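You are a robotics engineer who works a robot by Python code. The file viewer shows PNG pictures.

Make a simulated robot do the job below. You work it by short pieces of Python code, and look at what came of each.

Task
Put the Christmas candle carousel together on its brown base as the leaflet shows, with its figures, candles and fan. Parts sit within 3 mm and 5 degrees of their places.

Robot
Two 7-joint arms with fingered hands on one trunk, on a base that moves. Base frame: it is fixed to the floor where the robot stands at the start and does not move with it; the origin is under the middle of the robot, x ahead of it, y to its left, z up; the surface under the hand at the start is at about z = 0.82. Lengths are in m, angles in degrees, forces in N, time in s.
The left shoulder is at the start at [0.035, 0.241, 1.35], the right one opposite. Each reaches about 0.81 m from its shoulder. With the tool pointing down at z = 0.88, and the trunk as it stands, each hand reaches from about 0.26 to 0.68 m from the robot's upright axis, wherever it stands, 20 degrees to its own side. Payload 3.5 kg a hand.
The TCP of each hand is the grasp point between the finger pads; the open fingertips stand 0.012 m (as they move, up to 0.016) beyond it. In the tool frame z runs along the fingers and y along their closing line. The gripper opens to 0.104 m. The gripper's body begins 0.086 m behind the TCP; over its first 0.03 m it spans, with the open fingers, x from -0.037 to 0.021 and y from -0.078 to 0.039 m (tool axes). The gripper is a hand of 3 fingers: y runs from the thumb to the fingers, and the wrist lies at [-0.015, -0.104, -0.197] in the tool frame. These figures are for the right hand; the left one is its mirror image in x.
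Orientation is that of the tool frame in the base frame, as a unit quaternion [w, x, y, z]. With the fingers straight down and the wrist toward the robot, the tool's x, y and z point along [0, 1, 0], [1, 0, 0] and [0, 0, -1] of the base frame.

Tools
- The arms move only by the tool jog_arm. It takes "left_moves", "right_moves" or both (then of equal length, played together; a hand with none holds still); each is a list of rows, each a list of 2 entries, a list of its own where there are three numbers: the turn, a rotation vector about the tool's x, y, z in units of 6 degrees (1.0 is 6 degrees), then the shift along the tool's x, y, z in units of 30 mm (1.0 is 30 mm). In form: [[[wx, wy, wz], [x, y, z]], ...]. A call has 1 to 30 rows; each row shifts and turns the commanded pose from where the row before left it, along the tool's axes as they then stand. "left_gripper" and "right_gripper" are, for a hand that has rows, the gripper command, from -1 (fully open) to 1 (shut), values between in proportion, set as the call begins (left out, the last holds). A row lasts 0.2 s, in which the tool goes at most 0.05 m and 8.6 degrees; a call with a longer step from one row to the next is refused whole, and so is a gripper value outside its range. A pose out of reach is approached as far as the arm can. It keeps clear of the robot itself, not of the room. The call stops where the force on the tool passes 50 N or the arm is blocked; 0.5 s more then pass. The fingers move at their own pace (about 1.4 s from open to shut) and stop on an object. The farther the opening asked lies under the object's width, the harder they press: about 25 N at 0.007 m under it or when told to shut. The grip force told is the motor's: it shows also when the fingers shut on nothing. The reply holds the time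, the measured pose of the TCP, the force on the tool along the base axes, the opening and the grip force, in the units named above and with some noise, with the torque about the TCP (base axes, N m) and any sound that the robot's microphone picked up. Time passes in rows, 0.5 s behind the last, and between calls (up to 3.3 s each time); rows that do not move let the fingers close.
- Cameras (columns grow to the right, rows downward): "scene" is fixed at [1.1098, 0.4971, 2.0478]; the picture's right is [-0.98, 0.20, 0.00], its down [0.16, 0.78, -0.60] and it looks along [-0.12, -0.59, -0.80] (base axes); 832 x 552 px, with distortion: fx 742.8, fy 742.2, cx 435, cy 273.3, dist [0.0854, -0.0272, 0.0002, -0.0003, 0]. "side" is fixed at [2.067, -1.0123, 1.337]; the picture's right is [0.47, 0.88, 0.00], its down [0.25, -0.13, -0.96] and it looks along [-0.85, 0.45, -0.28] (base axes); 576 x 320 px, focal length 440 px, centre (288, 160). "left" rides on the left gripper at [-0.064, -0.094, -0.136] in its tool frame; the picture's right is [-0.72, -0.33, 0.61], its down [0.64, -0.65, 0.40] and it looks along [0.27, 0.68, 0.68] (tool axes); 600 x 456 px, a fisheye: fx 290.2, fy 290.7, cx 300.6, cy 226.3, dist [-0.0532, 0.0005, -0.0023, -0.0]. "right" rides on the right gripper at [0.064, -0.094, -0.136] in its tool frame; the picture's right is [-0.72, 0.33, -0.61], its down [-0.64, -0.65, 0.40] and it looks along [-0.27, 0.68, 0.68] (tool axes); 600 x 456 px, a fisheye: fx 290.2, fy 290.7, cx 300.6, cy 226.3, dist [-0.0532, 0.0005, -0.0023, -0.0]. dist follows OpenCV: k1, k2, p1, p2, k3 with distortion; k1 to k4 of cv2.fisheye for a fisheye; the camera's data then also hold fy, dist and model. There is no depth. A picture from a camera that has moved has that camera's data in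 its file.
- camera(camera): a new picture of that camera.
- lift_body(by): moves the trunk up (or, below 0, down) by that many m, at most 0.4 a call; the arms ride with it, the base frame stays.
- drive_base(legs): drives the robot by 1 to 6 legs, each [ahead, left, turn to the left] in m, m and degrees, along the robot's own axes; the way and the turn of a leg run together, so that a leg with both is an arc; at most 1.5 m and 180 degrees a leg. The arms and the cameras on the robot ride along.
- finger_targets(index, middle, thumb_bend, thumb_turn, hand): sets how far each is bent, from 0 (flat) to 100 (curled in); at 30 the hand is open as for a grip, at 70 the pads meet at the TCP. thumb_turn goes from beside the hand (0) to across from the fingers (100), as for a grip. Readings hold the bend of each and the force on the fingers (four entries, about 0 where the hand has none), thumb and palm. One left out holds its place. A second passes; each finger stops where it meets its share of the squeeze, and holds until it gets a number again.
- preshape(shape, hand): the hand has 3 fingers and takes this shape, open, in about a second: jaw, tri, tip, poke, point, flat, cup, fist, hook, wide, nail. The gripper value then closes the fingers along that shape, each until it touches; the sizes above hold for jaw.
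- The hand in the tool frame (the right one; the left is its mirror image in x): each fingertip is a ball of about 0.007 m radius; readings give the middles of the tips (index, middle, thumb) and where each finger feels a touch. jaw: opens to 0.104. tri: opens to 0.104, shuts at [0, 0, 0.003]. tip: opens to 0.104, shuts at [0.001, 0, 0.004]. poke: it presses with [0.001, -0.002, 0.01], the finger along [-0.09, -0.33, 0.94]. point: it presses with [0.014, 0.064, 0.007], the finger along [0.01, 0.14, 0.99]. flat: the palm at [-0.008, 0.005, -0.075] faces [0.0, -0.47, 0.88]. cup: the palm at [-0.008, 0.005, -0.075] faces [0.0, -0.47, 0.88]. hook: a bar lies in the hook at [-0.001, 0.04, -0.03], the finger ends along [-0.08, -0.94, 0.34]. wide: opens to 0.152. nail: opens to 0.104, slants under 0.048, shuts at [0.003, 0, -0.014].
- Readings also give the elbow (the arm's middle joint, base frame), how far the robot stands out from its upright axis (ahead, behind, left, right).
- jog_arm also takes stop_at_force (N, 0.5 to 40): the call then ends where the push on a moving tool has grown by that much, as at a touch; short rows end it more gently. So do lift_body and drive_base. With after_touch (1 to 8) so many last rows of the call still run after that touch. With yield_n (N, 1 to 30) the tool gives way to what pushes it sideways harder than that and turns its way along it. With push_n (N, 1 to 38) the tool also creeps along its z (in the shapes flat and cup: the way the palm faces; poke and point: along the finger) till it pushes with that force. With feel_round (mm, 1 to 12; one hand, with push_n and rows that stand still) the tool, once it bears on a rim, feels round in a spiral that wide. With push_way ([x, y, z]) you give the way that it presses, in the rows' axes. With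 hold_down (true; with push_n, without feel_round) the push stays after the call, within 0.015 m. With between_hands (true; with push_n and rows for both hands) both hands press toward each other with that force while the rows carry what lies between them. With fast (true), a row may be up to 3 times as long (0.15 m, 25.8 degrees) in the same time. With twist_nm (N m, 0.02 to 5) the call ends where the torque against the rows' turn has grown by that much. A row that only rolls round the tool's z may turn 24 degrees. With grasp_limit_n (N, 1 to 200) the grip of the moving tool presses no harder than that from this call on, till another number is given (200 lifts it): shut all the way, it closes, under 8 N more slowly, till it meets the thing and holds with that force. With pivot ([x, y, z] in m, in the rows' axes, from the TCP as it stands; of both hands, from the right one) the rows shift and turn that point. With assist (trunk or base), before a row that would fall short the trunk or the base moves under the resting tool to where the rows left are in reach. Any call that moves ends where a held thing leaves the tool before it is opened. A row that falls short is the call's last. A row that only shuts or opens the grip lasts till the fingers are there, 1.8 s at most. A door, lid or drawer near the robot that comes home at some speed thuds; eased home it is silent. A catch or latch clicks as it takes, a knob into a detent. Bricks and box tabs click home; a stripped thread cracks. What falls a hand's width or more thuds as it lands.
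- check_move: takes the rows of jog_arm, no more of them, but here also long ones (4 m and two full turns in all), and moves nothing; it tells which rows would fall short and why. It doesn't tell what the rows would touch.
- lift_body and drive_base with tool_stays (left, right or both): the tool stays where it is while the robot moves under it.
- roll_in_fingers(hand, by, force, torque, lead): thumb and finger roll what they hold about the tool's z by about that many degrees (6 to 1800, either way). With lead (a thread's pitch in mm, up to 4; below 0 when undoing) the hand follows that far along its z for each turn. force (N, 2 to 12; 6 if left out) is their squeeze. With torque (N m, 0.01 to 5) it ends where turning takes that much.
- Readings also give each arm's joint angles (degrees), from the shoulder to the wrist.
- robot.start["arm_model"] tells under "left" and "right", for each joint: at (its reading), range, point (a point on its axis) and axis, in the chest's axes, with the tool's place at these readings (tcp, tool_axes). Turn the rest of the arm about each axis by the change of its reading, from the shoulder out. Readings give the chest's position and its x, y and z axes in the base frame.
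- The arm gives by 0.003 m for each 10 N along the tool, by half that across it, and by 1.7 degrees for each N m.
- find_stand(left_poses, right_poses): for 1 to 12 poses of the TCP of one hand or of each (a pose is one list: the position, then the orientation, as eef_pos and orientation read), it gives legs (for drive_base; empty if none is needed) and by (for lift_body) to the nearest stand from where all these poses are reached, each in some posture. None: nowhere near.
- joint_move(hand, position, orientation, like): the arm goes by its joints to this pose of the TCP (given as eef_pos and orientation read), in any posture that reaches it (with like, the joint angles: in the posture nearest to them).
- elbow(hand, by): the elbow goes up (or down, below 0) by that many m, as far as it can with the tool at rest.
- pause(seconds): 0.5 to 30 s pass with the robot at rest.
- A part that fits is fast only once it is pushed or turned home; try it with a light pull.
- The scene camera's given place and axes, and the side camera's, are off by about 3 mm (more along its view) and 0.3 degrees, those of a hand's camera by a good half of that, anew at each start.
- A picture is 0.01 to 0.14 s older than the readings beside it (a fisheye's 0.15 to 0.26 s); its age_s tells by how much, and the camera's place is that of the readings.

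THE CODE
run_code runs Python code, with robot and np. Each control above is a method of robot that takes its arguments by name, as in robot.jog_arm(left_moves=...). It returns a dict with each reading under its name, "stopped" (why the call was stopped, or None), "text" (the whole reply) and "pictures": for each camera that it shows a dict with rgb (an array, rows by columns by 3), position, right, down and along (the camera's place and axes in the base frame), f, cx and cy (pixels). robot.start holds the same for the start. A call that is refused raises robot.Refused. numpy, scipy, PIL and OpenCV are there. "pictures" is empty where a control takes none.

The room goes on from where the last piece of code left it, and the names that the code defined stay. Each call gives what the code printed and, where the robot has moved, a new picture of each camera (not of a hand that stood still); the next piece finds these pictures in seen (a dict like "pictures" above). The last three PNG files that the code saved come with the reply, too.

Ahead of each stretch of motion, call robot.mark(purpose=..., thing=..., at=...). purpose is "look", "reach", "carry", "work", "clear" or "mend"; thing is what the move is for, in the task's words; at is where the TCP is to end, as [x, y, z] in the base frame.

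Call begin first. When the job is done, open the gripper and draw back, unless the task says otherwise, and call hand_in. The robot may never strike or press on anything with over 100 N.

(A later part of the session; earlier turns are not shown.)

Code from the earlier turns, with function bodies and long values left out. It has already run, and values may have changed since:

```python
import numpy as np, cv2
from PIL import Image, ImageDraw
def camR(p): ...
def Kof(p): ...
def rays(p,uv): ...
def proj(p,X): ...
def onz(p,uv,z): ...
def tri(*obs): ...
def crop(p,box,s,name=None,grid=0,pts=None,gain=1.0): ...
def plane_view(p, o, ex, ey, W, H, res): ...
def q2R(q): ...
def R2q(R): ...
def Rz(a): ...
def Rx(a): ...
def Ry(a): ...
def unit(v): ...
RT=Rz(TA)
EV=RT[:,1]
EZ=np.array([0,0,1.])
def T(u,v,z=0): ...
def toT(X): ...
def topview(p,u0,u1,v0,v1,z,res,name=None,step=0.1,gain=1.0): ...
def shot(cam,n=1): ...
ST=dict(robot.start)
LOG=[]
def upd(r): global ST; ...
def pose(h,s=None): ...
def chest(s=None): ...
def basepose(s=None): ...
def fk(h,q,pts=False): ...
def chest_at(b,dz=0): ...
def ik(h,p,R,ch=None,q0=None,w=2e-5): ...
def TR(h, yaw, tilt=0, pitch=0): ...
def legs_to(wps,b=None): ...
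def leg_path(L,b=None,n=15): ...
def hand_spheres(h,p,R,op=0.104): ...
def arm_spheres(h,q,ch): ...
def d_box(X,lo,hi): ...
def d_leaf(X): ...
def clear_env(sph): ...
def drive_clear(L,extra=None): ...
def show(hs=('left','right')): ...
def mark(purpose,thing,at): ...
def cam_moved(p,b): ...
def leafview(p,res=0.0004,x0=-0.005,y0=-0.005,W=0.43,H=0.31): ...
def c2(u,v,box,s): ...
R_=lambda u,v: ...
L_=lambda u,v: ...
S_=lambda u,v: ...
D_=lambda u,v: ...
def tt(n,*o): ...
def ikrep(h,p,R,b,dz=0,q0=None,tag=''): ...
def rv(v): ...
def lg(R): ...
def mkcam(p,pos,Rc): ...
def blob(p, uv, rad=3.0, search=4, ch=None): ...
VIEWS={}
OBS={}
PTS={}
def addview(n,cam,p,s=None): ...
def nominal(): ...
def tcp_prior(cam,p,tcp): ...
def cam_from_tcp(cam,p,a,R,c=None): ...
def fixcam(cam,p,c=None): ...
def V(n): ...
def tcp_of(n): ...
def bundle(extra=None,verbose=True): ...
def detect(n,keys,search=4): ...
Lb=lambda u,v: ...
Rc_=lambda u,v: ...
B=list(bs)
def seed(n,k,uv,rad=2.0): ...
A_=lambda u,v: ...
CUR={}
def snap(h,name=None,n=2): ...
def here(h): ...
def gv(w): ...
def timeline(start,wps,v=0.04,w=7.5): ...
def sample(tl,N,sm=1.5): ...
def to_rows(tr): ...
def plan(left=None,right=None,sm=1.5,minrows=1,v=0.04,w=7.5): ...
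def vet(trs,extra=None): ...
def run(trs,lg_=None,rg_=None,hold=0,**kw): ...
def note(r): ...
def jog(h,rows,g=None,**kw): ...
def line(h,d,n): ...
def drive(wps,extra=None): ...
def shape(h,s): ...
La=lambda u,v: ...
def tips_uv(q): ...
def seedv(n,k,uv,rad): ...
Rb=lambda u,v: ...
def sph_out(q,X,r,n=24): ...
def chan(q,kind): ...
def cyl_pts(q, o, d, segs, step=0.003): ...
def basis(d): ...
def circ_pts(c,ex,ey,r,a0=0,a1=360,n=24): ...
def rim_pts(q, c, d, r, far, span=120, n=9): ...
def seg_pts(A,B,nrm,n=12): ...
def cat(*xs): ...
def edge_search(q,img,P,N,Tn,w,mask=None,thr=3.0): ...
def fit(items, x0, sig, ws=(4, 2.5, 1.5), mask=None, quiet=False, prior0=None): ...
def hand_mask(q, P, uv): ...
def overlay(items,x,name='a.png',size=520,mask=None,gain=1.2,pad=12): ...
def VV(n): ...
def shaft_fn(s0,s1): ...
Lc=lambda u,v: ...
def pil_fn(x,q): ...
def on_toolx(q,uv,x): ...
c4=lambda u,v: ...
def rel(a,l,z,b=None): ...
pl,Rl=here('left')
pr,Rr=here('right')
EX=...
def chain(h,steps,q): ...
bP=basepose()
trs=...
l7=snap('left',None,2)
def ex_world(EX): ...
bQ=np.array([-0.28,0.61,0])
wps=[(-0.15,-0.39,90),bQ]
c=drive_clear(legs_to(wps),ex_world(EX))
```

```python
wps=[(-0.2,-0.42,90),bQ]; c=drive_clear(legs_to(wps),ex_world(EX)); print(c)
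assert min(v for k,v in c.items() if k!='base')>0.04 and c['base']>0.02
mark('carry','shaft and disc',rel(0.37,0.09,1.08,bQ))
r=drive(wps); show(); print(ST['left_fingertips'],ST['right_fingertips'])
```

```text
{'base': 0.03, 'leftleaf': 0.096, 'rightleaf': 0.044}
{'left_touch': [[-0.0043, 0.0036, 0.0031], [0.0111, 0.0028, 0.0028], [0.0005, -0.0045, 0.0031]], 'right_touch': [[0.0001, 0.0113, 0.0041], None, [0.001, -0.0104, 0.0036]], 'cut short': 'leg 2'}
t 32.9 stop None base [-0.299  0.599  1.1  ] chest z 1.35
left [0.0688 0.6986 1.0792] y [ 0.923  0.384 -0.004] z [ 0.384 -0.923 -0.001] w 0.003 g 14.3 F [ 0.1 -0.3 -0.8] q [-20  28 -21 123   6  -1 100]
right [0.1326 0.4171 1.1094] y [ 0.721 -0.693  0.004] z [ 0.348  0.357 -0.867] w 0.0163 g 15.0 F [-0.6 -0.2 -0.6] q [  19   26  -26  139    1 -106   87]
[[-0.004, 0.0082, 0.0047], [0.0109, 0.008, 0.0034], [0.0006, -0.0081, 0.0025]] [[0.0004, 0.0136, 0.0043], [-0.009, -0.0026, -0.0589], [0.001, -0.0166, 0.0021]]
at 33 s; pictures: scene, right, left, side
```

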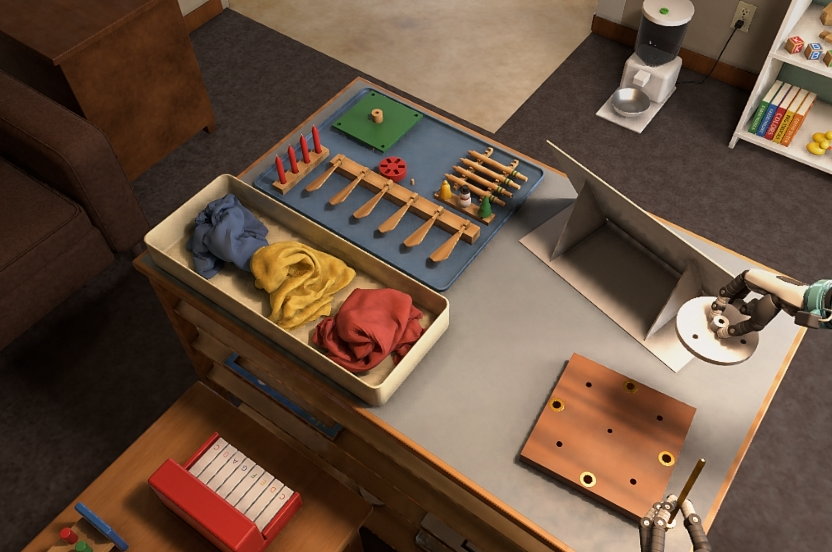

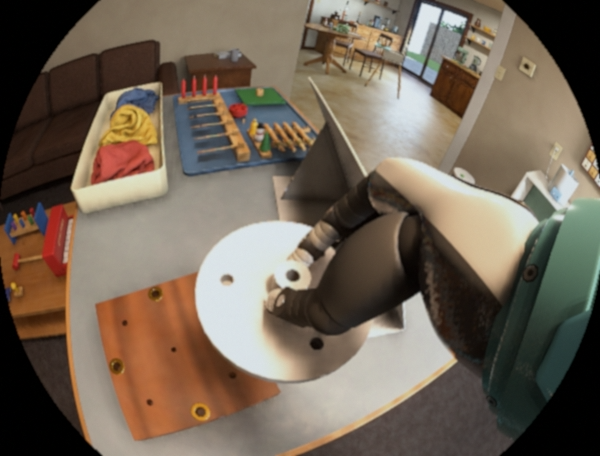

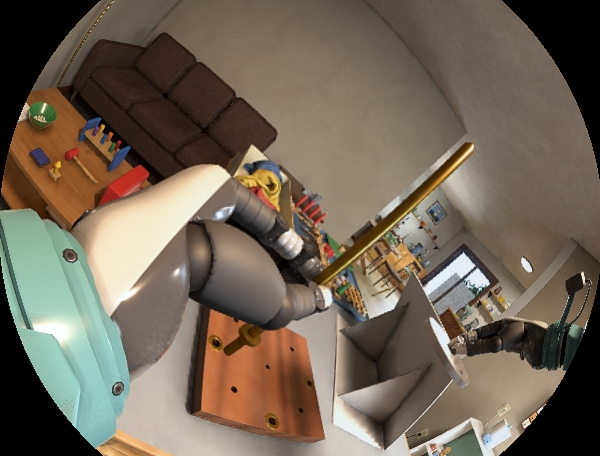

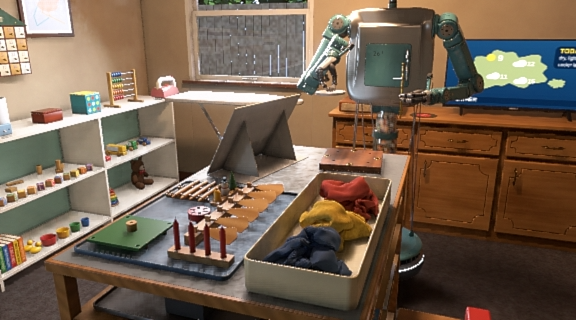

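```python
print([l for l in r['text'].split('\n') if 'cut' in l or 'stop' in l or 'sound' in l])
l8=snap('left',None,3); s8=fixcam('scene',shot('scene',3))
_chan=chan
def chan(q,kind):
    a=q['rgb'].astype(np.float32); R,G,B=a[...,0],a[...,1],a[...,2]
    lin={'RB':R-B,'GB':G-B,'RG':R-G,'GR':G-R,'R':R,'-R':-R,'G':G,'-G':-G,'B':B,'-B':-B,'L':(R+G+B)/3,'-L':-(R+G+B)/3}
    if kind in lin: return np.ascontiguousarray(lin[kind])
    if kind=='col': return a
    return _chan(q,kind)
def rod_tool(q0,segs):
    a,R=q0['tcp']; sg=-1 if q0['hand']=='left' else 1
    def fn(x,q): return cyl_pts(q,a+R@[0,x[0],x[1]],R@unit([sg,x[2],x[3]]),[(s0,s1,x[4],x[4]) for s0,s1 in segs],0.002)
    return fn
for q in(l7,l8):
    its=[(q,'GB',rod_tool(q,[(0.012,0.12)]))]
    x,sd=fit(its,[0,0.003,0,-0.03 if q is l8 else 0,0.003],[.0005,.003,.01,.1,.001],ws=(8,4,2),mask=hand_mask); print(x,np.degrees(x[2:4]))
a,R=l8['tcp']; o=a+R@[0,x[0],x[1]]; d=R@unit([-1,x[2],x[3]])
pts=lambda q:proj(q,cyl_pts(q,o,d,[(-0.088,0.132,.003,.003)],0.01)[0])
A=np.hstack([np.array(crop(l8,(190,260,350,420),4,None,0,pts(l8),1.3)),np.array(crop(s8,(630,440,742,552),640/112,None,0,pts(s8),1.0))]); Image.fromarray(A).save('a.png')
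print(toT(o),d@RT)
```

```text
['cut short: leg 2']
fit ['104/110 0.23']
[ 0.      0.0016 -0.0787 -0.0649  0.0033] [-4.5072 -3.7184]
fit ['99/110 0.27']
[-0.0001  0.0059 -0.0059 -0.0426  0.0012] [-0.3403 -2.4383]
[0.0709 0.6928 1.0788] [-0.017   0.0381  0.9991]
at 33 s; pictures: a.png
```

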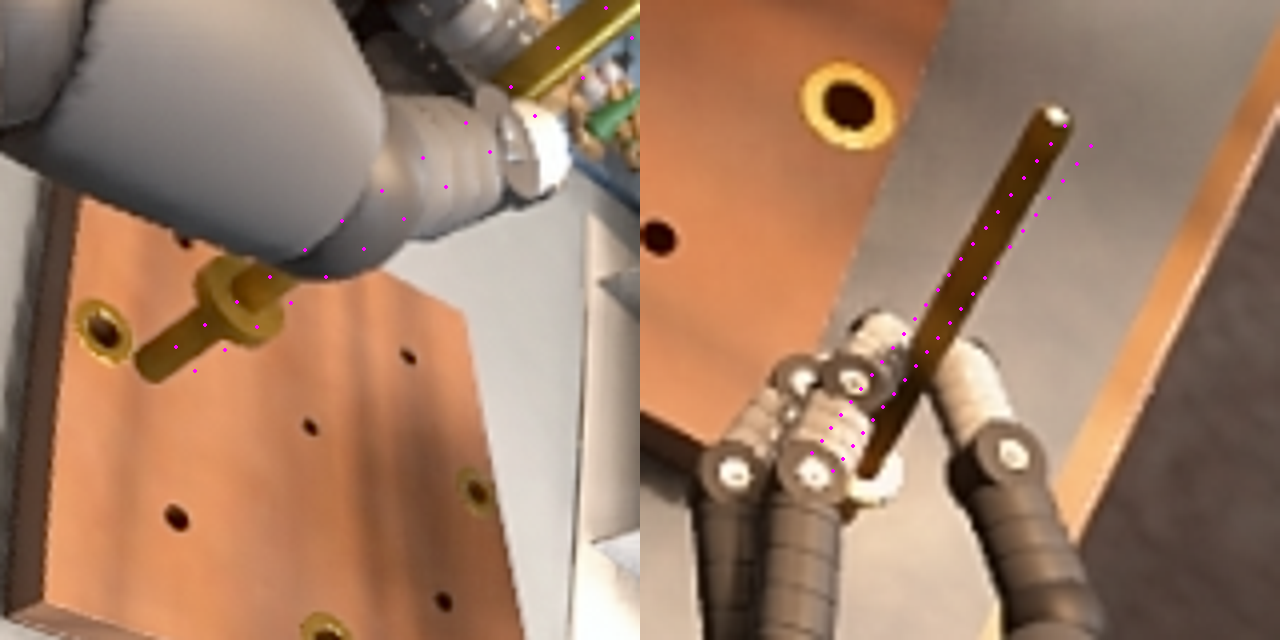

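```python
cl=lambda u,v:c2(u,v,(190,260),4); cs=lambda u,v:c2(u-640,v,(630,440),640/112)
top=tt('top',(l8,(470.5,146)),(s8,cs(1055,116))); col=tt('collar',(l8,cl(239,301)),(s8,cs(868,481))); bot=tt('bot',(l8,cl(148,368)),(s8,cs(846,517)))
for X in(top,col,bot): print(R.T@(X-a))
d=R.T@unit(top-col); o=R.T@(top-a); o=o-d*o[0]/d[0]; x0=[o[1],o[2],-d[1]/d[0],-d[2]/d[0],0.003]; print(x0,np.linalg.norm(top-bot))
its=[(l8,'col',rod_tool(l8,[(0.015,0.12),(-0.086,-0.07)])),(s8,'L' and '-L',rod_tool(l8,[(0.02,0.12)]))]
x,sd=fit(its,x0,[.001,.002,.05,.05,.0002],ws=(2.5,1.5),mask=hand_mask); print(x,np.degrees(x[2:4]),sd)
overlay(its,x,mask=hand_mask)
```

```text
top [0.0741 0.6954 1.2084] [[0.5, 0.2], [-0.3, 0.1]]
collar [0.0631 0.7003 1.021 ] [[-0.9, -0.4], [0.3, -0.3]]
bot [0.0624 0.6996 0.994 ] [[-0.3, -0.1], [0.1, -0.1]]
[-0.1296  0.0033  0.0046]
[ 0.0579 -0.0041 -0.004 ]
[ 0.0849 -0.0049 -0.0036]
[np.float64(-0.0018463746768167138), np.float64(-0.001366898573844334), np.float64(0.039335760088371655), np.float64(0.045944482418357295), 0.003] 0.21484584997585976
fit ['93/122 0.30', '100/100 0.12']
[-0.0004 -0.0004  0.0273  0.0306  0.0037] [1.5666 1.7537] [0.0001 0.0002 0.0012 0.002  0.    ]
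at 33 s; pictures: a.png
```

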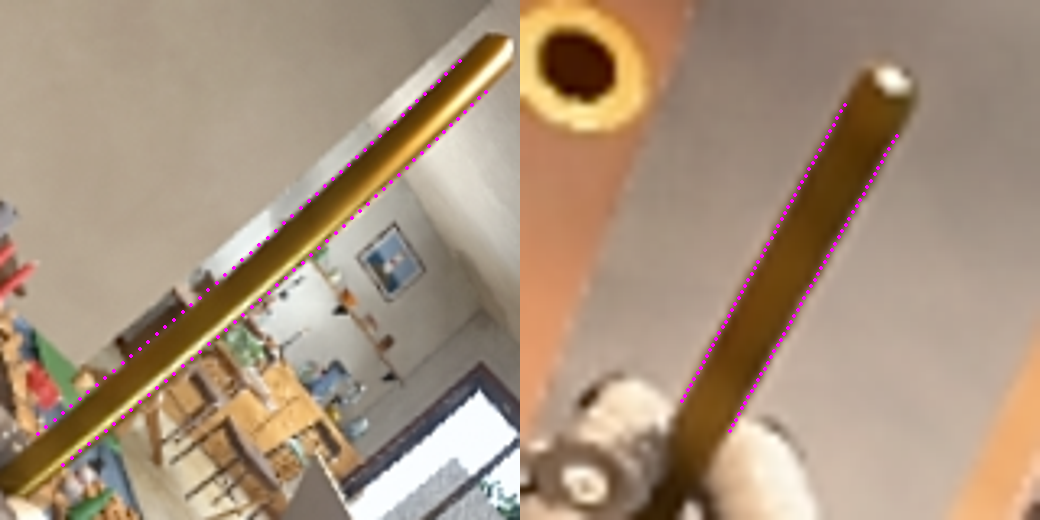

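```python
def align(R,dtool,dworld=EZ):
    d=R@unit(dtool); ax=np.cross(d,dworld); s=np.linalg.norm(ax)
    return R if s<1e-9 else rv(ax/s*np.arctan2(s,d@dworld))@R
dt=unit([-1,0.035,0.038]); ft=np.array([0,0,0.002])-0.087*dt
Rh=align(TR('left',22,90),dt); ph=PTS['b0']+[0,0,0.012]-Rh@ft
trs=plan(left=[(ph+[0,0,0.04],Rh),(ph,None,0.02)])
vet(trs,EX)
mark('carry','shaft',ph)
r=run(trs,hold=2); show()
def look(tag,n=3,cams=('left','right','scene')):
    o=[]
    for c in cams:
        nm=c[0]+tag
        if c in('left','right'): q=snap(c,nm,n); VIEWS[nm]['tips']=q['tips']
        else: p=shot(c,n); q=fixcam(c,p)
        q['name']=nm; o.append(q)
    return o
def tile(qs,X,half,size=500,pts=None,name='a.png',gain=1.0):
    ts=[]
    for q in qs:
        uv=proj(q,X); h=int(max(10,np.linalg.norm(proj(q,X+half*unit(np.cross(X-q['position'],EZ)))-uv))); u,v=uv.round().astype(int)
        ts.append(np.array(crop(q,(u-h,v-h,u+h,v+h),size/(2*h),None,0,None if pts is None else proj(q,pts(q) if callable(pts) else pts),gain).resize((size,size))))
        print('tile',q.get('name'),(u-h,v-h),round(size/(2*h),3))
    Image.fromarray(np.hstack(ts)).save(name)
l9,r9,s9=look('9')
tile([l9,r9,s9],PTS['b0']+[0,0,0.02],0.11,600,np.array([PTS[k] for k in B[:5]]))
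```

```text
left rows 10 ik err 0.0000 margin 17 j2 end q [ 15  -6 -31  51  -1  27  92]
{'ltable': 0.031, 'hands': 0.068}
every row is in reach
left fingertips at the last pose, as now bent (base frame): [[0.706, -0.003, 0.954], [0.707, -0.003, 0.939], [0.691, 0.005, 0.948]]
left miss mm [ 0.3 -0.8  1.6] deg [-0.1 -0.  -0.1]
{'left_mean force': [-0.26, 0.23, -0.79], 'left_touch': [[-0.0063, 0.002, 0.003], [0.0116, 0.0051, 0.0035], [0.0005, -0.005, 0.003]], 'right_mean force': [0.18, -0.05, -0.61], 'right_touch': [[0.0002, 0.0115, 0.0041], None, [-0.0003, -0.0111, 0.0032]], "left joints allow a turn about the tool's z of": [20.0, -140.0]}
t 35.5 stop None base [-0.299  0.599  1.1  ] chest z 1.3496
left [0.2024 0.5349 0.9503] y [0.927 0.374 0.034] z [ 0.372 -0.927  0.041] w 0.0018 g 15.0 F [-0.1 -0.5 -1. ] q [ 17  -3 -38  52  12  28  85]
right [0.1326 0.4167 1.1095] y [ 0.721 -0.693  0.004] z [ 0.349  0.359 -0.866] w 0.0169 g 15.4 F [ 0.3 -0.4 -0.3] q [  19   26  -26  139    1 -106   87]
tile l9 (np.int64(96), np.int64(212)) 2.222
tile r9 (np.int64(100), np.int64(276)) 4.225
tile s9 (np.int64(542), np.int64(355)) 4.286
at 36 s; pictures: scene, left, side, a.png
```

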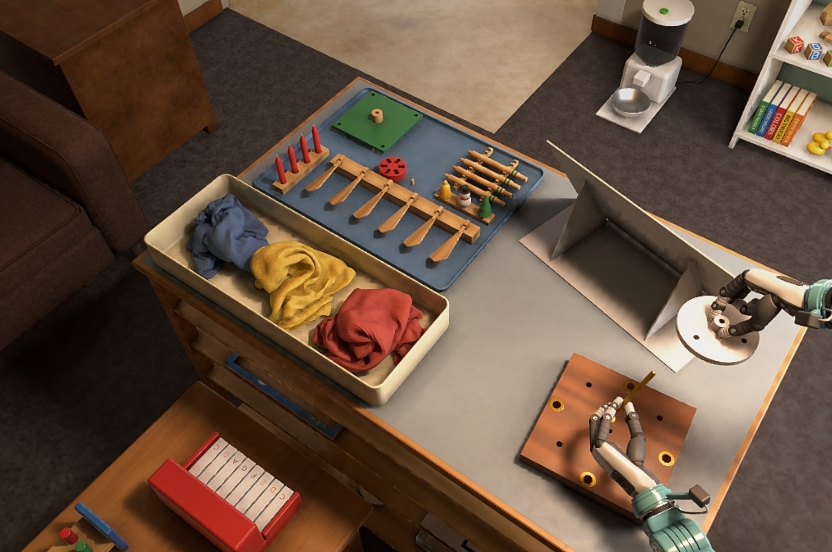

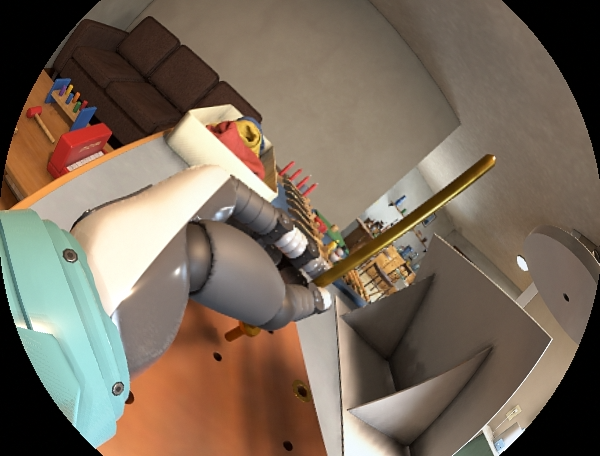

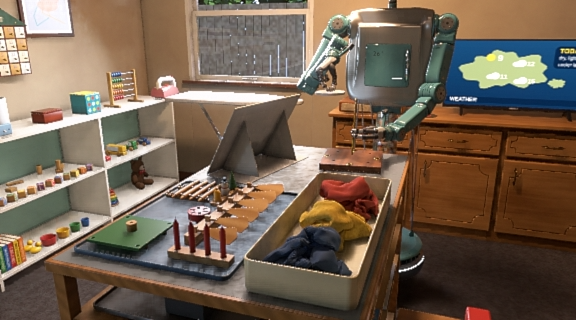

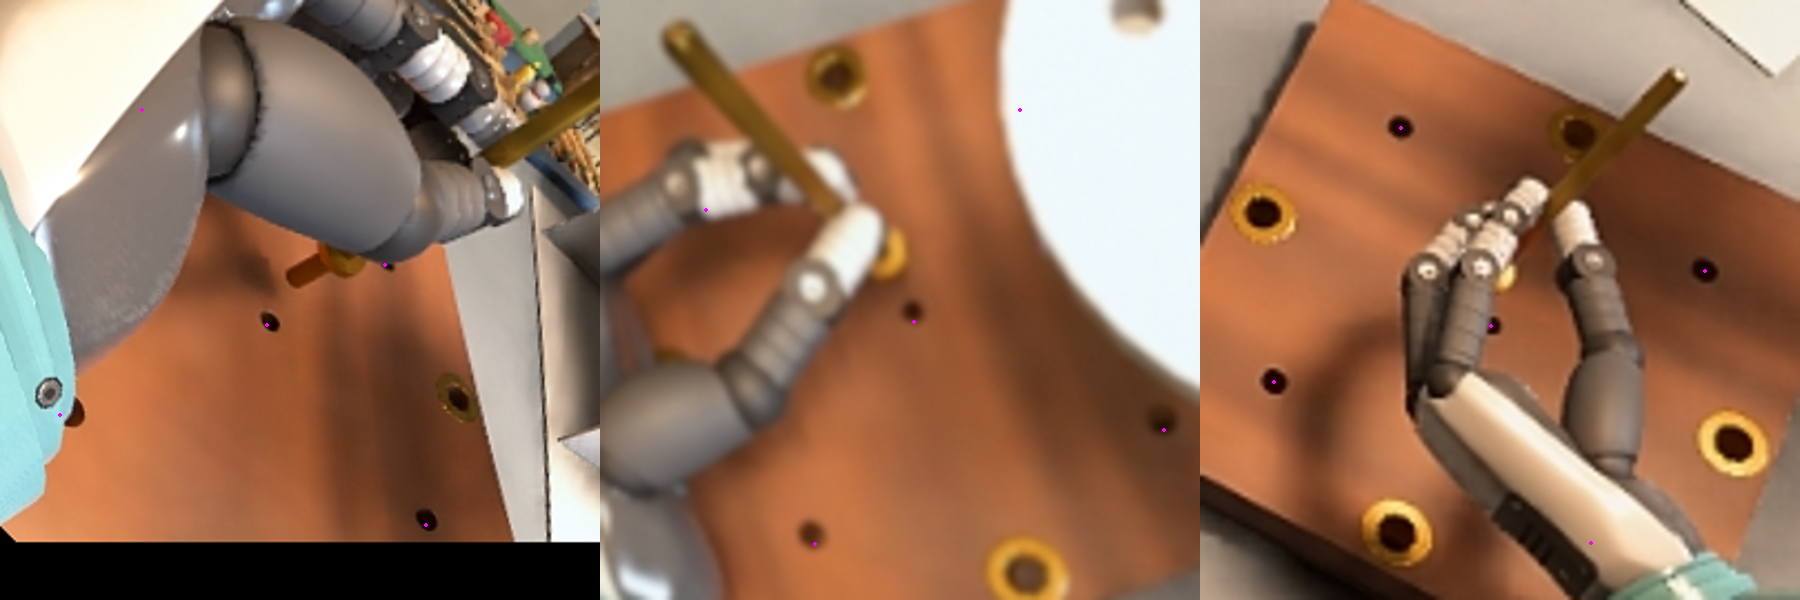

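```python
for s in LOG[-5:]: print(s['clock'],s['left_finger forces'],s['left_fingertips'],s['left_bend'],s['left_gripper_width'],s['left_finger_force'])
print(detect('l9',['b0','bp4'],4),detect('r9',['b0','bp3','bp4'],4))
bundle()
for k in B[:5]: print(k,toT(PTS[k]).round(4))
SC=V('sc0')
for k in B[5:]: PTS[k]=onz(SC,OBS['sc0'][k],PTS['b0'][2]+0.0005); print(k,toT(PTS[k]).round(4))
L9=VV('l9'); R9=VV('r9'); s9=fixcam('scene',shot('scene',4)); d9=fixcam('side',shot('side',4))
cl=lambda u,v:c2(u,v,(96,212),2.222); cr=lambda u,v:c2(u-600,v,(100,276),4.225); cs=lambda u,v:c2(u-1200,v,(542,355),4.286)
top=tt('top',(L9,(493,158)),(s9,cs(1679,75)),(R9,cr(680,35))); col=tt('collar',(L9,cl(341,255)),(R9,cr(880,254)))
a,R=L9['tcp']; print(R.T@(top-a),R.T@(col-a))
A=np.hstack([np.array(crop(L9,(200,305,270,375),8,None,0,None,1.2)),np.array(crop(d9,(320,110,390,180),8,None,0,None,1.2)),np.array(crop(L9,(440,130,510,200),8,None,0,None,1.0))]); Image.fromarray(A).save('a.png')
```

```text
15.6 [0.1, 0.0, 0.1, 0.1, 0.0, 0.1] [[-0.006, 0.0126, 0.0043], [0.0123, 0.013, 0.0036], [-0.0001, -0.014, 0.0034]] [66.0, 66.0, 66.0, 100.0] 0.0113 0.1
17.6 [9.9, 3.9, 0.0, 0.1, 15.2, 0.0] [[-0.0059, 0.0087, 0.004], [0.0111, 0.0086, 0.0032], [0.0004, -0.0098, 0.0024]] [69.0, 69.0, 70.0, 100.0] 0.0024 15.1
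21.8 [9.9, 5.1, 0.0, 0.0, 15.1, 0.0] [[-0.0046, 0.0085, 0.0037], [0.0111, 0.0086, 0.0032], [0.0006, -0.0081, 0.0025]] [69.0, 69.0, 70.0, 100.0] 0.0024 15.1
32.9 [9.4, 5.1, 0.1, 0.0, 14.5, 0.0] [[-0.004, 0.0082, 0.0047], [0.0109, 0.008, 0.0034], [0.0006, -0.0081, 0.0025]] [69.0, 70.0, 69.0, 100.0] 0.003 14.3
35.5 [7.5, 6.0, 0.0, 0.1, 14.0, 0.0] [[-0.0067, 0.0065, 0.0038], [0.0111, 0.0089, 0.0038], [0.0016, -0.0095, 0.0037]] [70.0, 69.0, 70.0, 100.0] 0.0018 15.0
['b0'] ['b0', 'bp3', 'bp4']
sc0 14 rms 0.09 worst d150 0.28 
sd0 9 rms 0.12 worst d270 0.22 
l0 5 rms 0.08 worst b0 0.13 [ 0.2 -0.   0.3]
r0 5 rms 0.06 worst bp1 0.10 [-0.1 -0.3 -0.1]
r1 6 rms 0.11 worst d0 0.25 [-0.3 -2.3 -0. ]
l2 14 rms 0.11 worst d270 0.23 [-8.3  8.2 -0.4]
r2 14 rms 0.10 worst d270 0.21 [-5.   5.3 -0.2]
l3 5 rms 0.19 worst d270 0.46 [0.4 0.4 0.9]
r3 10 rms 0.26 worst h330 0.71 [ 0.6 -0.1  0.6]
l4 3 rms 0.27 worst d270 0.54 [-0.6 -0.6 -1. ]
r4 9 rms 0.19 worst d30 0.62 [0.3 1.1 0.3]
l5 3 rms 0.06 worst d150 0.11 [ 0.1 -0.2  0.8]
r5 8 rms 0.22 worst d270 0.53 [-0.5 -0.4 -0.1]
l9 1 rms 0.01 worst b0 0.01 [ 0.   0.1 -0.1]
r9 3 rms 0.11 worst b0 0.23 [-0.2  0.3 -0.2]
left [-1.   0.3 -1.5] [-0.06  0.   -0.06] sd [1.  0.8 0.8] [0.12 0.12 0.11]
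right [-0.8 -1.   1.7] [ 0.05 -0.06  0.17] sd [0.9 0.9 0.9] [0.1  0.11 0.12]
scene [ 0.  -0.6  0.2] [-0.02 -0.   -0.09] sd [3.3 2.2 3. ] [0.1  0.14 0.09]
side [ 0.5 -0.3  0.5] [-0.15 -0.17 -0.12] sd [3.2 3.  3.2] [0.2  0.15 0.14]
b0 [0.2041 0.5327 0.8502]
bp1 [0.2759 0.4732 0.8496]
bp2 [0.263  0.6049 0.8503]
bp3 [0.1319 0.5918 0.8499]
bp4 [0.1445 0.4605 0.8499]
bc1 [0.3032 0.5424 0.8507]
bc2 [0.1941 0.6323 0.8507]
bc3 [0.1043 0.5229 0.8507]
bc4 [0.2133 0.4333 0.8507]
top [0.1787 0.5335 1.0792] [[0.0, 0.5], [0.1, 0.1], [-0.3, -0.3]]
collar [0.2117 0.533  0.8889] [[-0.0, -0.0], [0.0, 0.0]]
[-0.1302 -0.0182 -0.0021] [0.0614 0.0057 0.0029]
at 36 s; pictures: a.png
```

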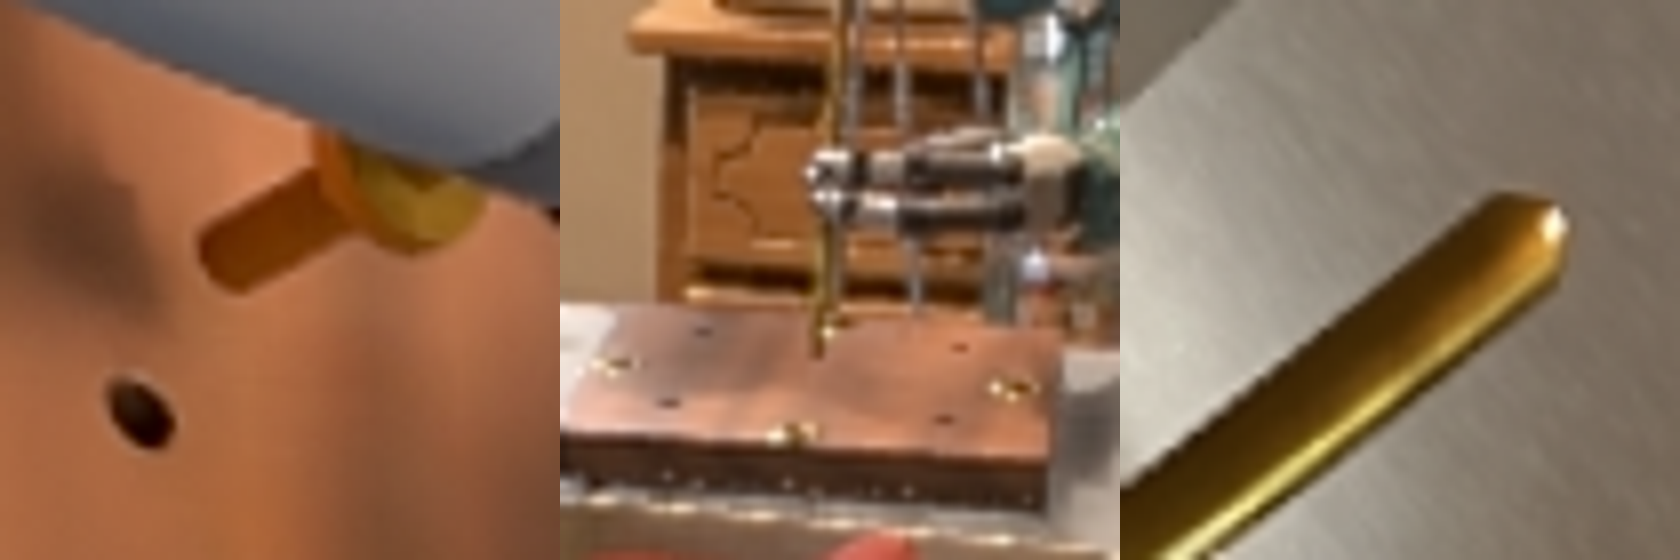

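```python
def on_line(q,uv,o,d):
    r_=rays(q,uv)[0]; A=np.array([d,-r_]).T; t=np.linalg.lstsq(A,q['position']-o,rcond=None)[0]; X=o+t[0]*d; return X,t[0],(proj(q,X)-uv).round(1)
dw=unit(top-col); foot,t,e=on_line(L9,c2(219,264,(200,305),8),col,dw); print(toT(foot),t,e,np.linalg.norm(top-foot))
a,R=L9['tcp']; dt=R.T@dw; ft=R.T@(foot-a); print(dt,ft)
CUR['left']=(a,R)
Rh=align(R,dt); ph=PTS['b0']+[0,0,0.004]-Rh@ft
trs=plan(left=[(ph,Rh,0.005)],w=2.5)
mark('carry','shaft',ph)
r=run(trs,hold=2); show(['left']); print(ST['left_fingertips'],ST['left_finger forces'])
l10,r10,s10=look('10')
tile([l10,r10],PTS['b0']+[0,0,0.015],0.03,500,np.array([PTS['b0']]),'a.png',1.2)
tile([l10,r10,s10],PTS['b0']+[0,0,0.21],0.025,400,np.array([PTS['b0']+[0,0,0.222]]),'b.png')
```

```text
[0.2162 0.533  0.8625] -0.026793141337319058 [0.5 0.9] 0.21993766458348865
[-0.992  -0.1236 -0.0262] [0.0879 0.009  0.0036]
left miss mm [-2.3 -0.6 -0. ] deg [ 0.1 -0.2  0. ]
{'left_mean force': [-0.08, -0.03, -0.88], 'left_touch': [[-0.0065, 0.0034, 0.0027], [0.0112, 0.0035, 0.0022], [-0.0004, -0.0049, 0.0027]], 'right_mean force': [-0.76, -0.17, -0.59], 'right_touch': [[0.0002, 0.011, 0.0046], None, [0.0, -0.0109, 0.0033]], "left joints allow a turn about the tool's z of": [30.0, -20.0]}
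t 37.2 stop None base [-0.299  0.599  1.1  ] chest z 1.35
left [0.2032 0.534  0.9426] y [ 0.919  0.374 -0.12 ] z [ 0.374 -0.927 -0.027] w 0.0024 g 15.2 F [-0.3 -0.7 -0.8] q [ 15  -1 -39  60  23  14  80]
[[-0.0058, 0.0075, 0.0045], [0.0111, 0.0089, 0.0038], [0.0011, -0.0085, 0.0029]] [8.9, 5.1, 0.0, 0.1, 14.1, 0.0]
tile l10 (np.int64(199), np.int64(294)) 6.579
tile r10 (np.int64(152), np.int64(328)) 13.158
tile l10 (np.int64(431), np.int64(126)) 4.545
tile r10 (np.int64(97), np.int64(244)) 7.407
tile s10 (np.int64(618), np.int64(352)) 11.765
at 37 s; pictures: scene, left, side, a.png, b.png
```

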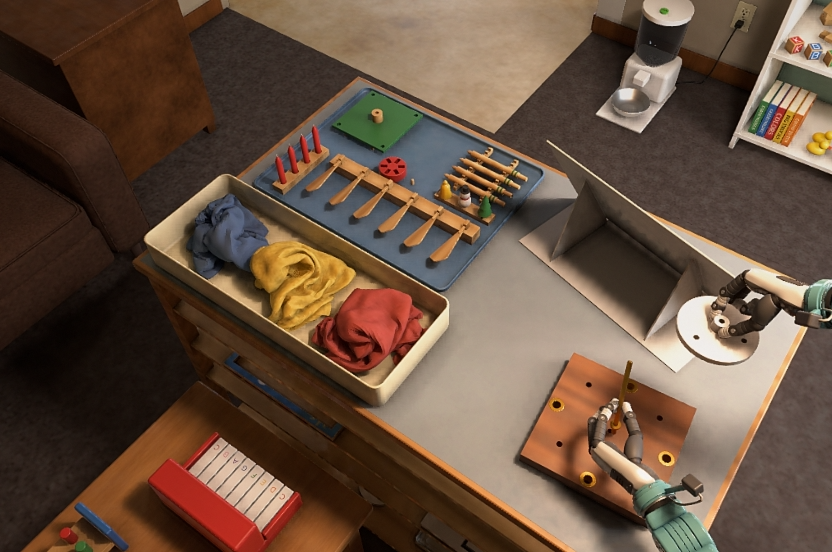

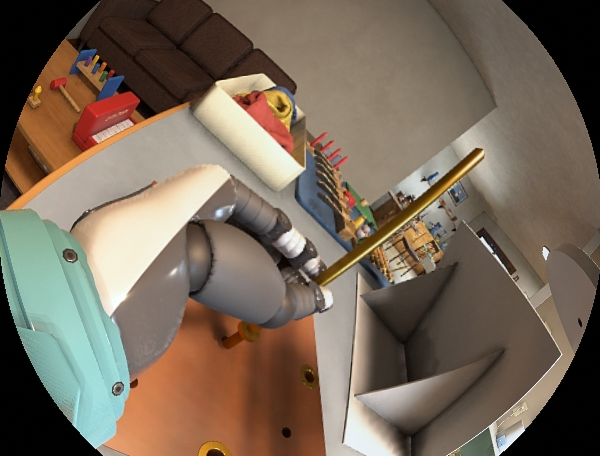

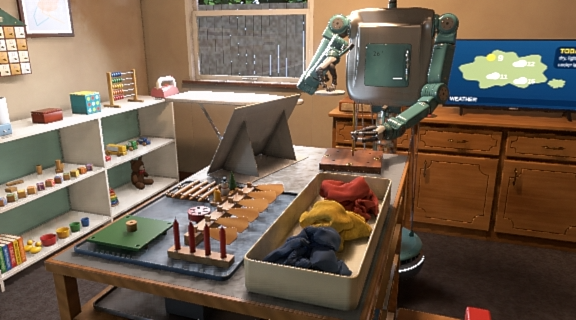

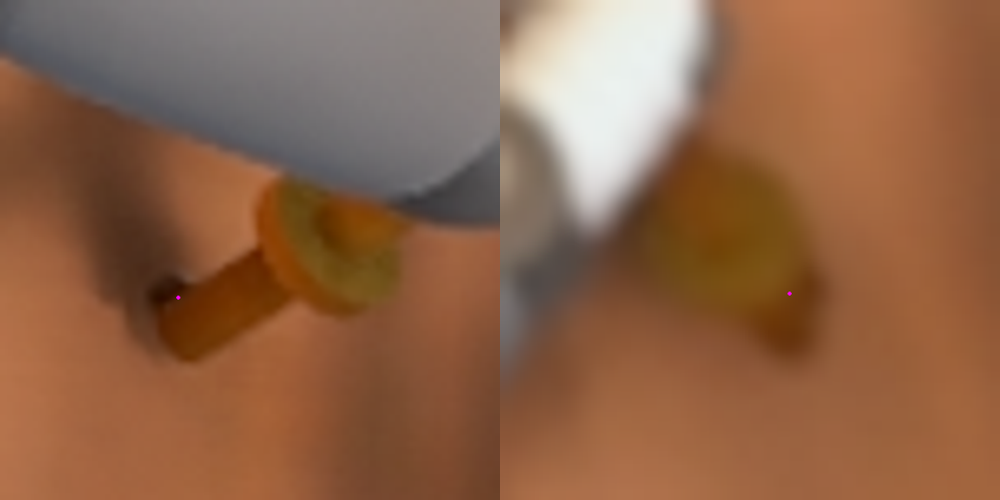

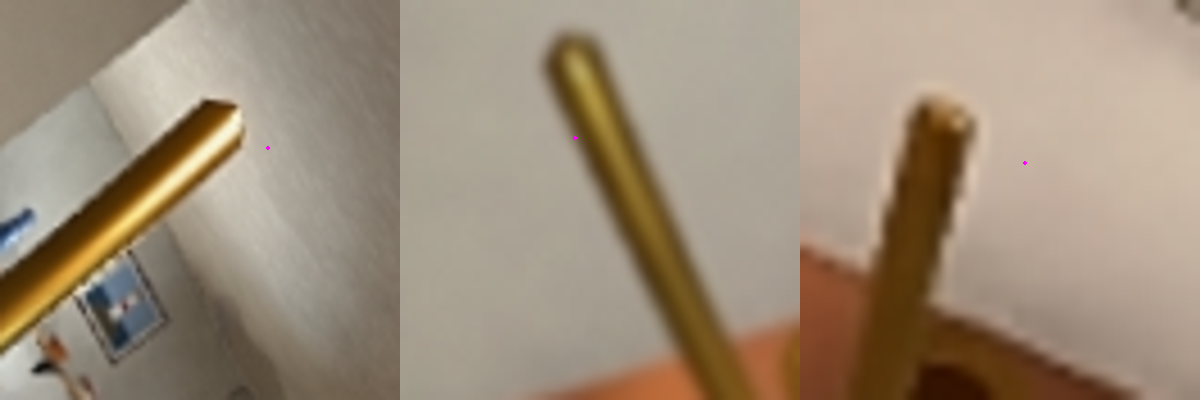

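```python
mark('carry','shaft',here('left')[0])
r=upd(robot.finger_targets(thumb_bend=74,hand='left')); note(r); show(['left']); print(ST['left_fingertips'],ST['left_finger forces'],ST['left_bend'])
l11,r11,s11=look('11')
tile([l11,r11],PTS['b0']+[0,0,0.015],0.03,500,np.array([PTS['b0']]),'a.png',1.2)
tile([l11,r11,s11],PTS['b0']+[0,0,0.21],0.025,400,np.array([PTS['b0']+[0,0,0.222]]),'b.png')
```

```text
{'left_mean force': [0.18, -0.1, -0.94], 'left_touch': [[-0.0076, 0.0055, 0.0035], [0.0108, 0.0036, 0.0023], [0.0001, -0.0028, 0.0022]], 'right_mean force': [-0.07, 0.09, -0.75], 'right_touch': [[0.0001, 0.0117, 0.0039], None, [0.0001, -0.011, 0.0026]]}
t 38.1 stop None base [-0.299  0.599  1.1  ] chest z 1.35
left [0.2032 0.534  0.9428] y [ 0.92   0.374 -0.118] z [ 0.374 -0.927 -0.025] w 0.0033 g 13.2 F [ 0.1 -0.3 -1.4] q [ 15  -1 -39  60  23  14  80]
[[-0.0074, 0.0089, 0.0048], [0.0122, 0.0092, 0.0031], [-0.0005, -0.0081, 0.0028]] [7.9, 4.9, 0.0, 0.0, 13.5, 0.0] [67.0, 70.0, 69.0, 100.0]
tile l11 (np.int64(199), np.int64(294)) 6.579
tile r11 (np.int64(152), np.int64(328)) 13.158
tile l11 (np.int64(431), np.int64(126)) 4.545
tile r11 (np.int64(97), np.int64(243)) 7.407
tile s11 (np.int64(618), np.int64(352)) 11.765
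at 38 s; pictures: scene, side, a.png, b.png
```

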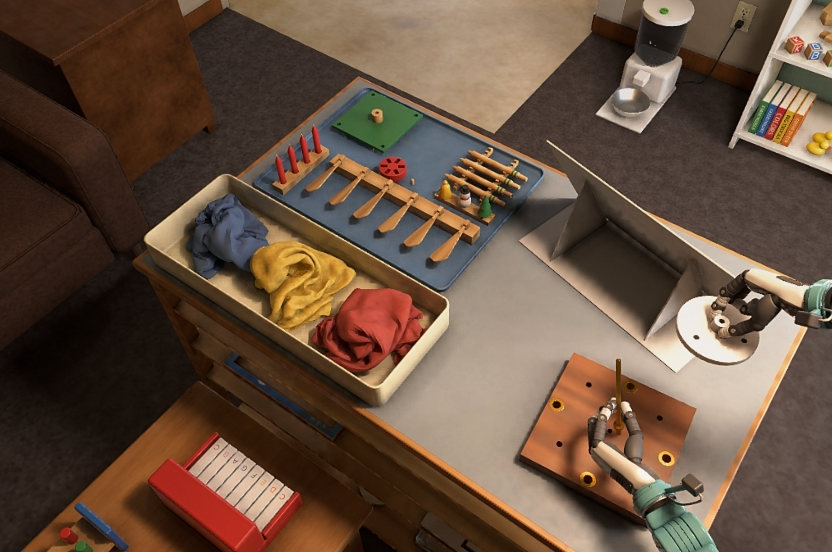

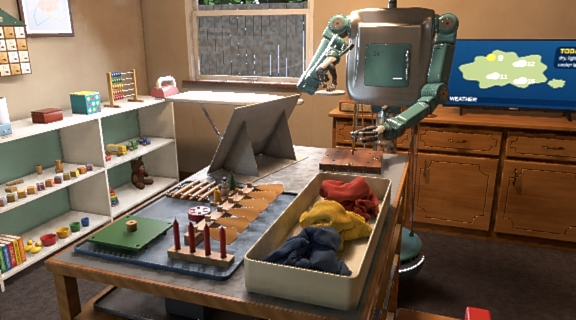

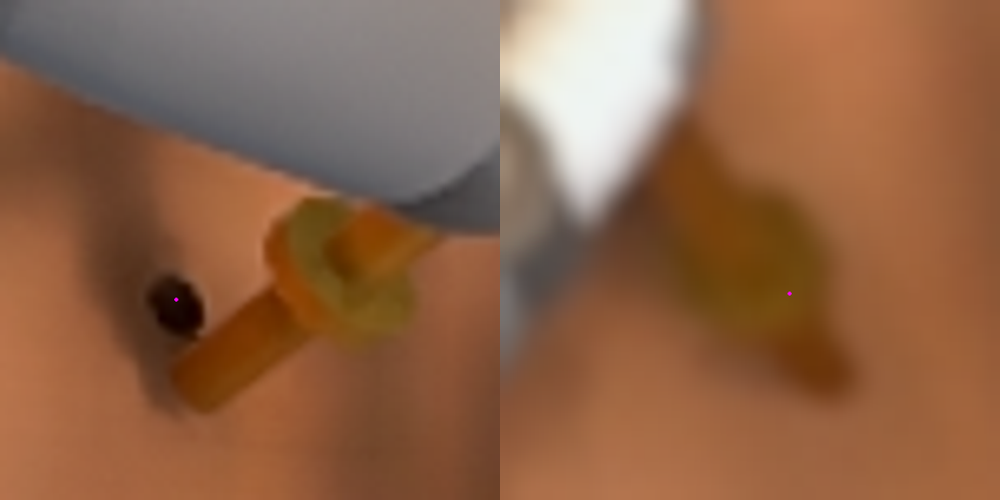

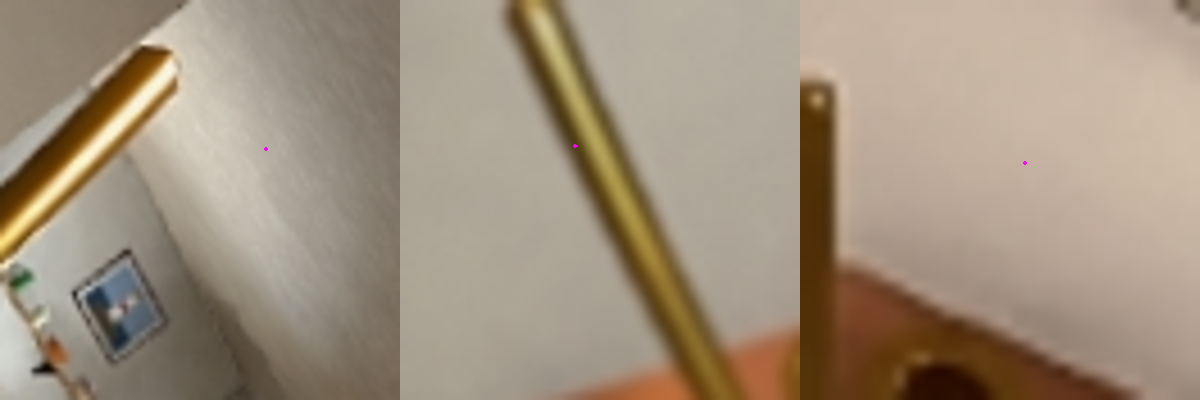

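```python
print(detect('l11',['b0','bp4'],4),detect('r11',['bp3','bp4'],4))
for n in('l10','r10'): VIEWS.pop(n); OBS.pop(n)
bundle(verbose=False); print(toT(PTS['b0']),{k:(OBS['l11'][k]-proj(V('l11'),PTS[k])).round(2) for k in OBS['l11']})
L11=VV('l11'); R11=VV('r11'); s11=fixcam('scene',shot('scene',3))
top=tt('top',(L11,c2(168,57,(431,126),4.545)),(R11,c2(128,6,(97,243),7.407)),(s11,c2(16,98,(618,352),11.765)))
col=tt('collar',(L11,c2(341,272,(199,294),6.579)),(R11,c2(250,265,(152,328),13.158)))
dw=unit(top-col); foot=col-0.0268*dw; print(toT(foot),dw@RT,(proj(L11,foot)+.5-[199,294])*6.579,(proj(R11,foot)+.5-[152,328])*13.158)
a,R=L11['tcp']; dt=R.T@dw; ft=R.T@(foot-a); print(dt,ft)
CUR['left']=(a,R)
Rh=align(R,dt); ph=PTS['b0']+[0,0,0.004]-Rh@ft
trs=plan(left=[(ph,Rh,0.005)],w=2.5)
mark('carry','shaft',ph)
r=run(trs,hold=2); show(['left']); print(ST['left_fingertips'],ST['left_finger forces'])
l12,r12,s12=look('12')
tile([l12,r12],PTS['b0']+[0,0,0.015],0.03,500,np.array([PTS['b0']]),'a.png',1.2)
tile([l12,r12,s12],PTS['b0']+[0,0,0.21],0.025,400,np.array([PTS['b0']+[0,0,0.222]]),'b.png')
```

```text
['b0', 'bp4'] ['bp3', 'bp4']
[0.2041 0.5323 0.8499] {'b0': array([-0.06,  0.18]), 'bp4': array([ 0.03, -0.1 ])}
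top [0.2279 0.5388 1.0724] [[-2.2, 0.9], [-0.8, -2.3], [1.4, 0.4]]
collar [0.1961 0.5312 0.8821] [[0.0, 0.3], [-0.1, -0.1]]
[0.1917 0.5301 0.8556] [0.1644 0.0394 0.9856] [199.2794 384.4263] [322.0627 372.2959]
[-0.9987  0.05   -0.0009] [ 0.088  -0.0032  0.002 ]
left miss mm [ 1.   1.  -0.3] deg [-0.2  0.5  0. ]
{'left_mean force': [0.06, -0.16, -1.35], 'left_touch': [[-0.0078, 0.0057, 0.0033], [0.0107, 0.0046, 0.0026], [-0.0006, -0.0033, 0.0019]], 'right_mean force': [-0.42, -0.31, -0.47], 'right_touch': [[0.0004, 0.0112, 0.0038], None, [-0.0009, -0.0105, 0.0031]], "left joints allow a turn about the tool's z of": [20.0, -30.0]}
t 39.8 stop None base [-0.299  0.599  1.1  ] chest z 1.3499
left [0.2032 0.5347 0.9416] y [0.926 0.376 0.041] z [ 0.376 -0.927 -0.001] w 0.0033 g 12.7 F [-0.2  0.6 -0.7] q [ 19  -2 -44  51  25  28  76]
[[-0.0074, 0.0089, 0.0048], [0.0122, 0.0092, 0.0031], [-0.0008, -0.0079, 0.0017]] [7.8, 5.0, 0.0, 0.0, 13.6, 0.0]
tile l12 (np.int64(198), np.int64(306)) 6.25
tile r12 (np.int64(152), np.int64(327)) 13.158
tile l12 (np.int64(414), np.int64(114)) 4.878
tile r12 (np.int64(97), np.int64(243)) 7.407
tile s12 (np.int64(618), np.int64(352)) 11.765
at 40 s; pictures: scene, left, side, a.png, b.png
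```

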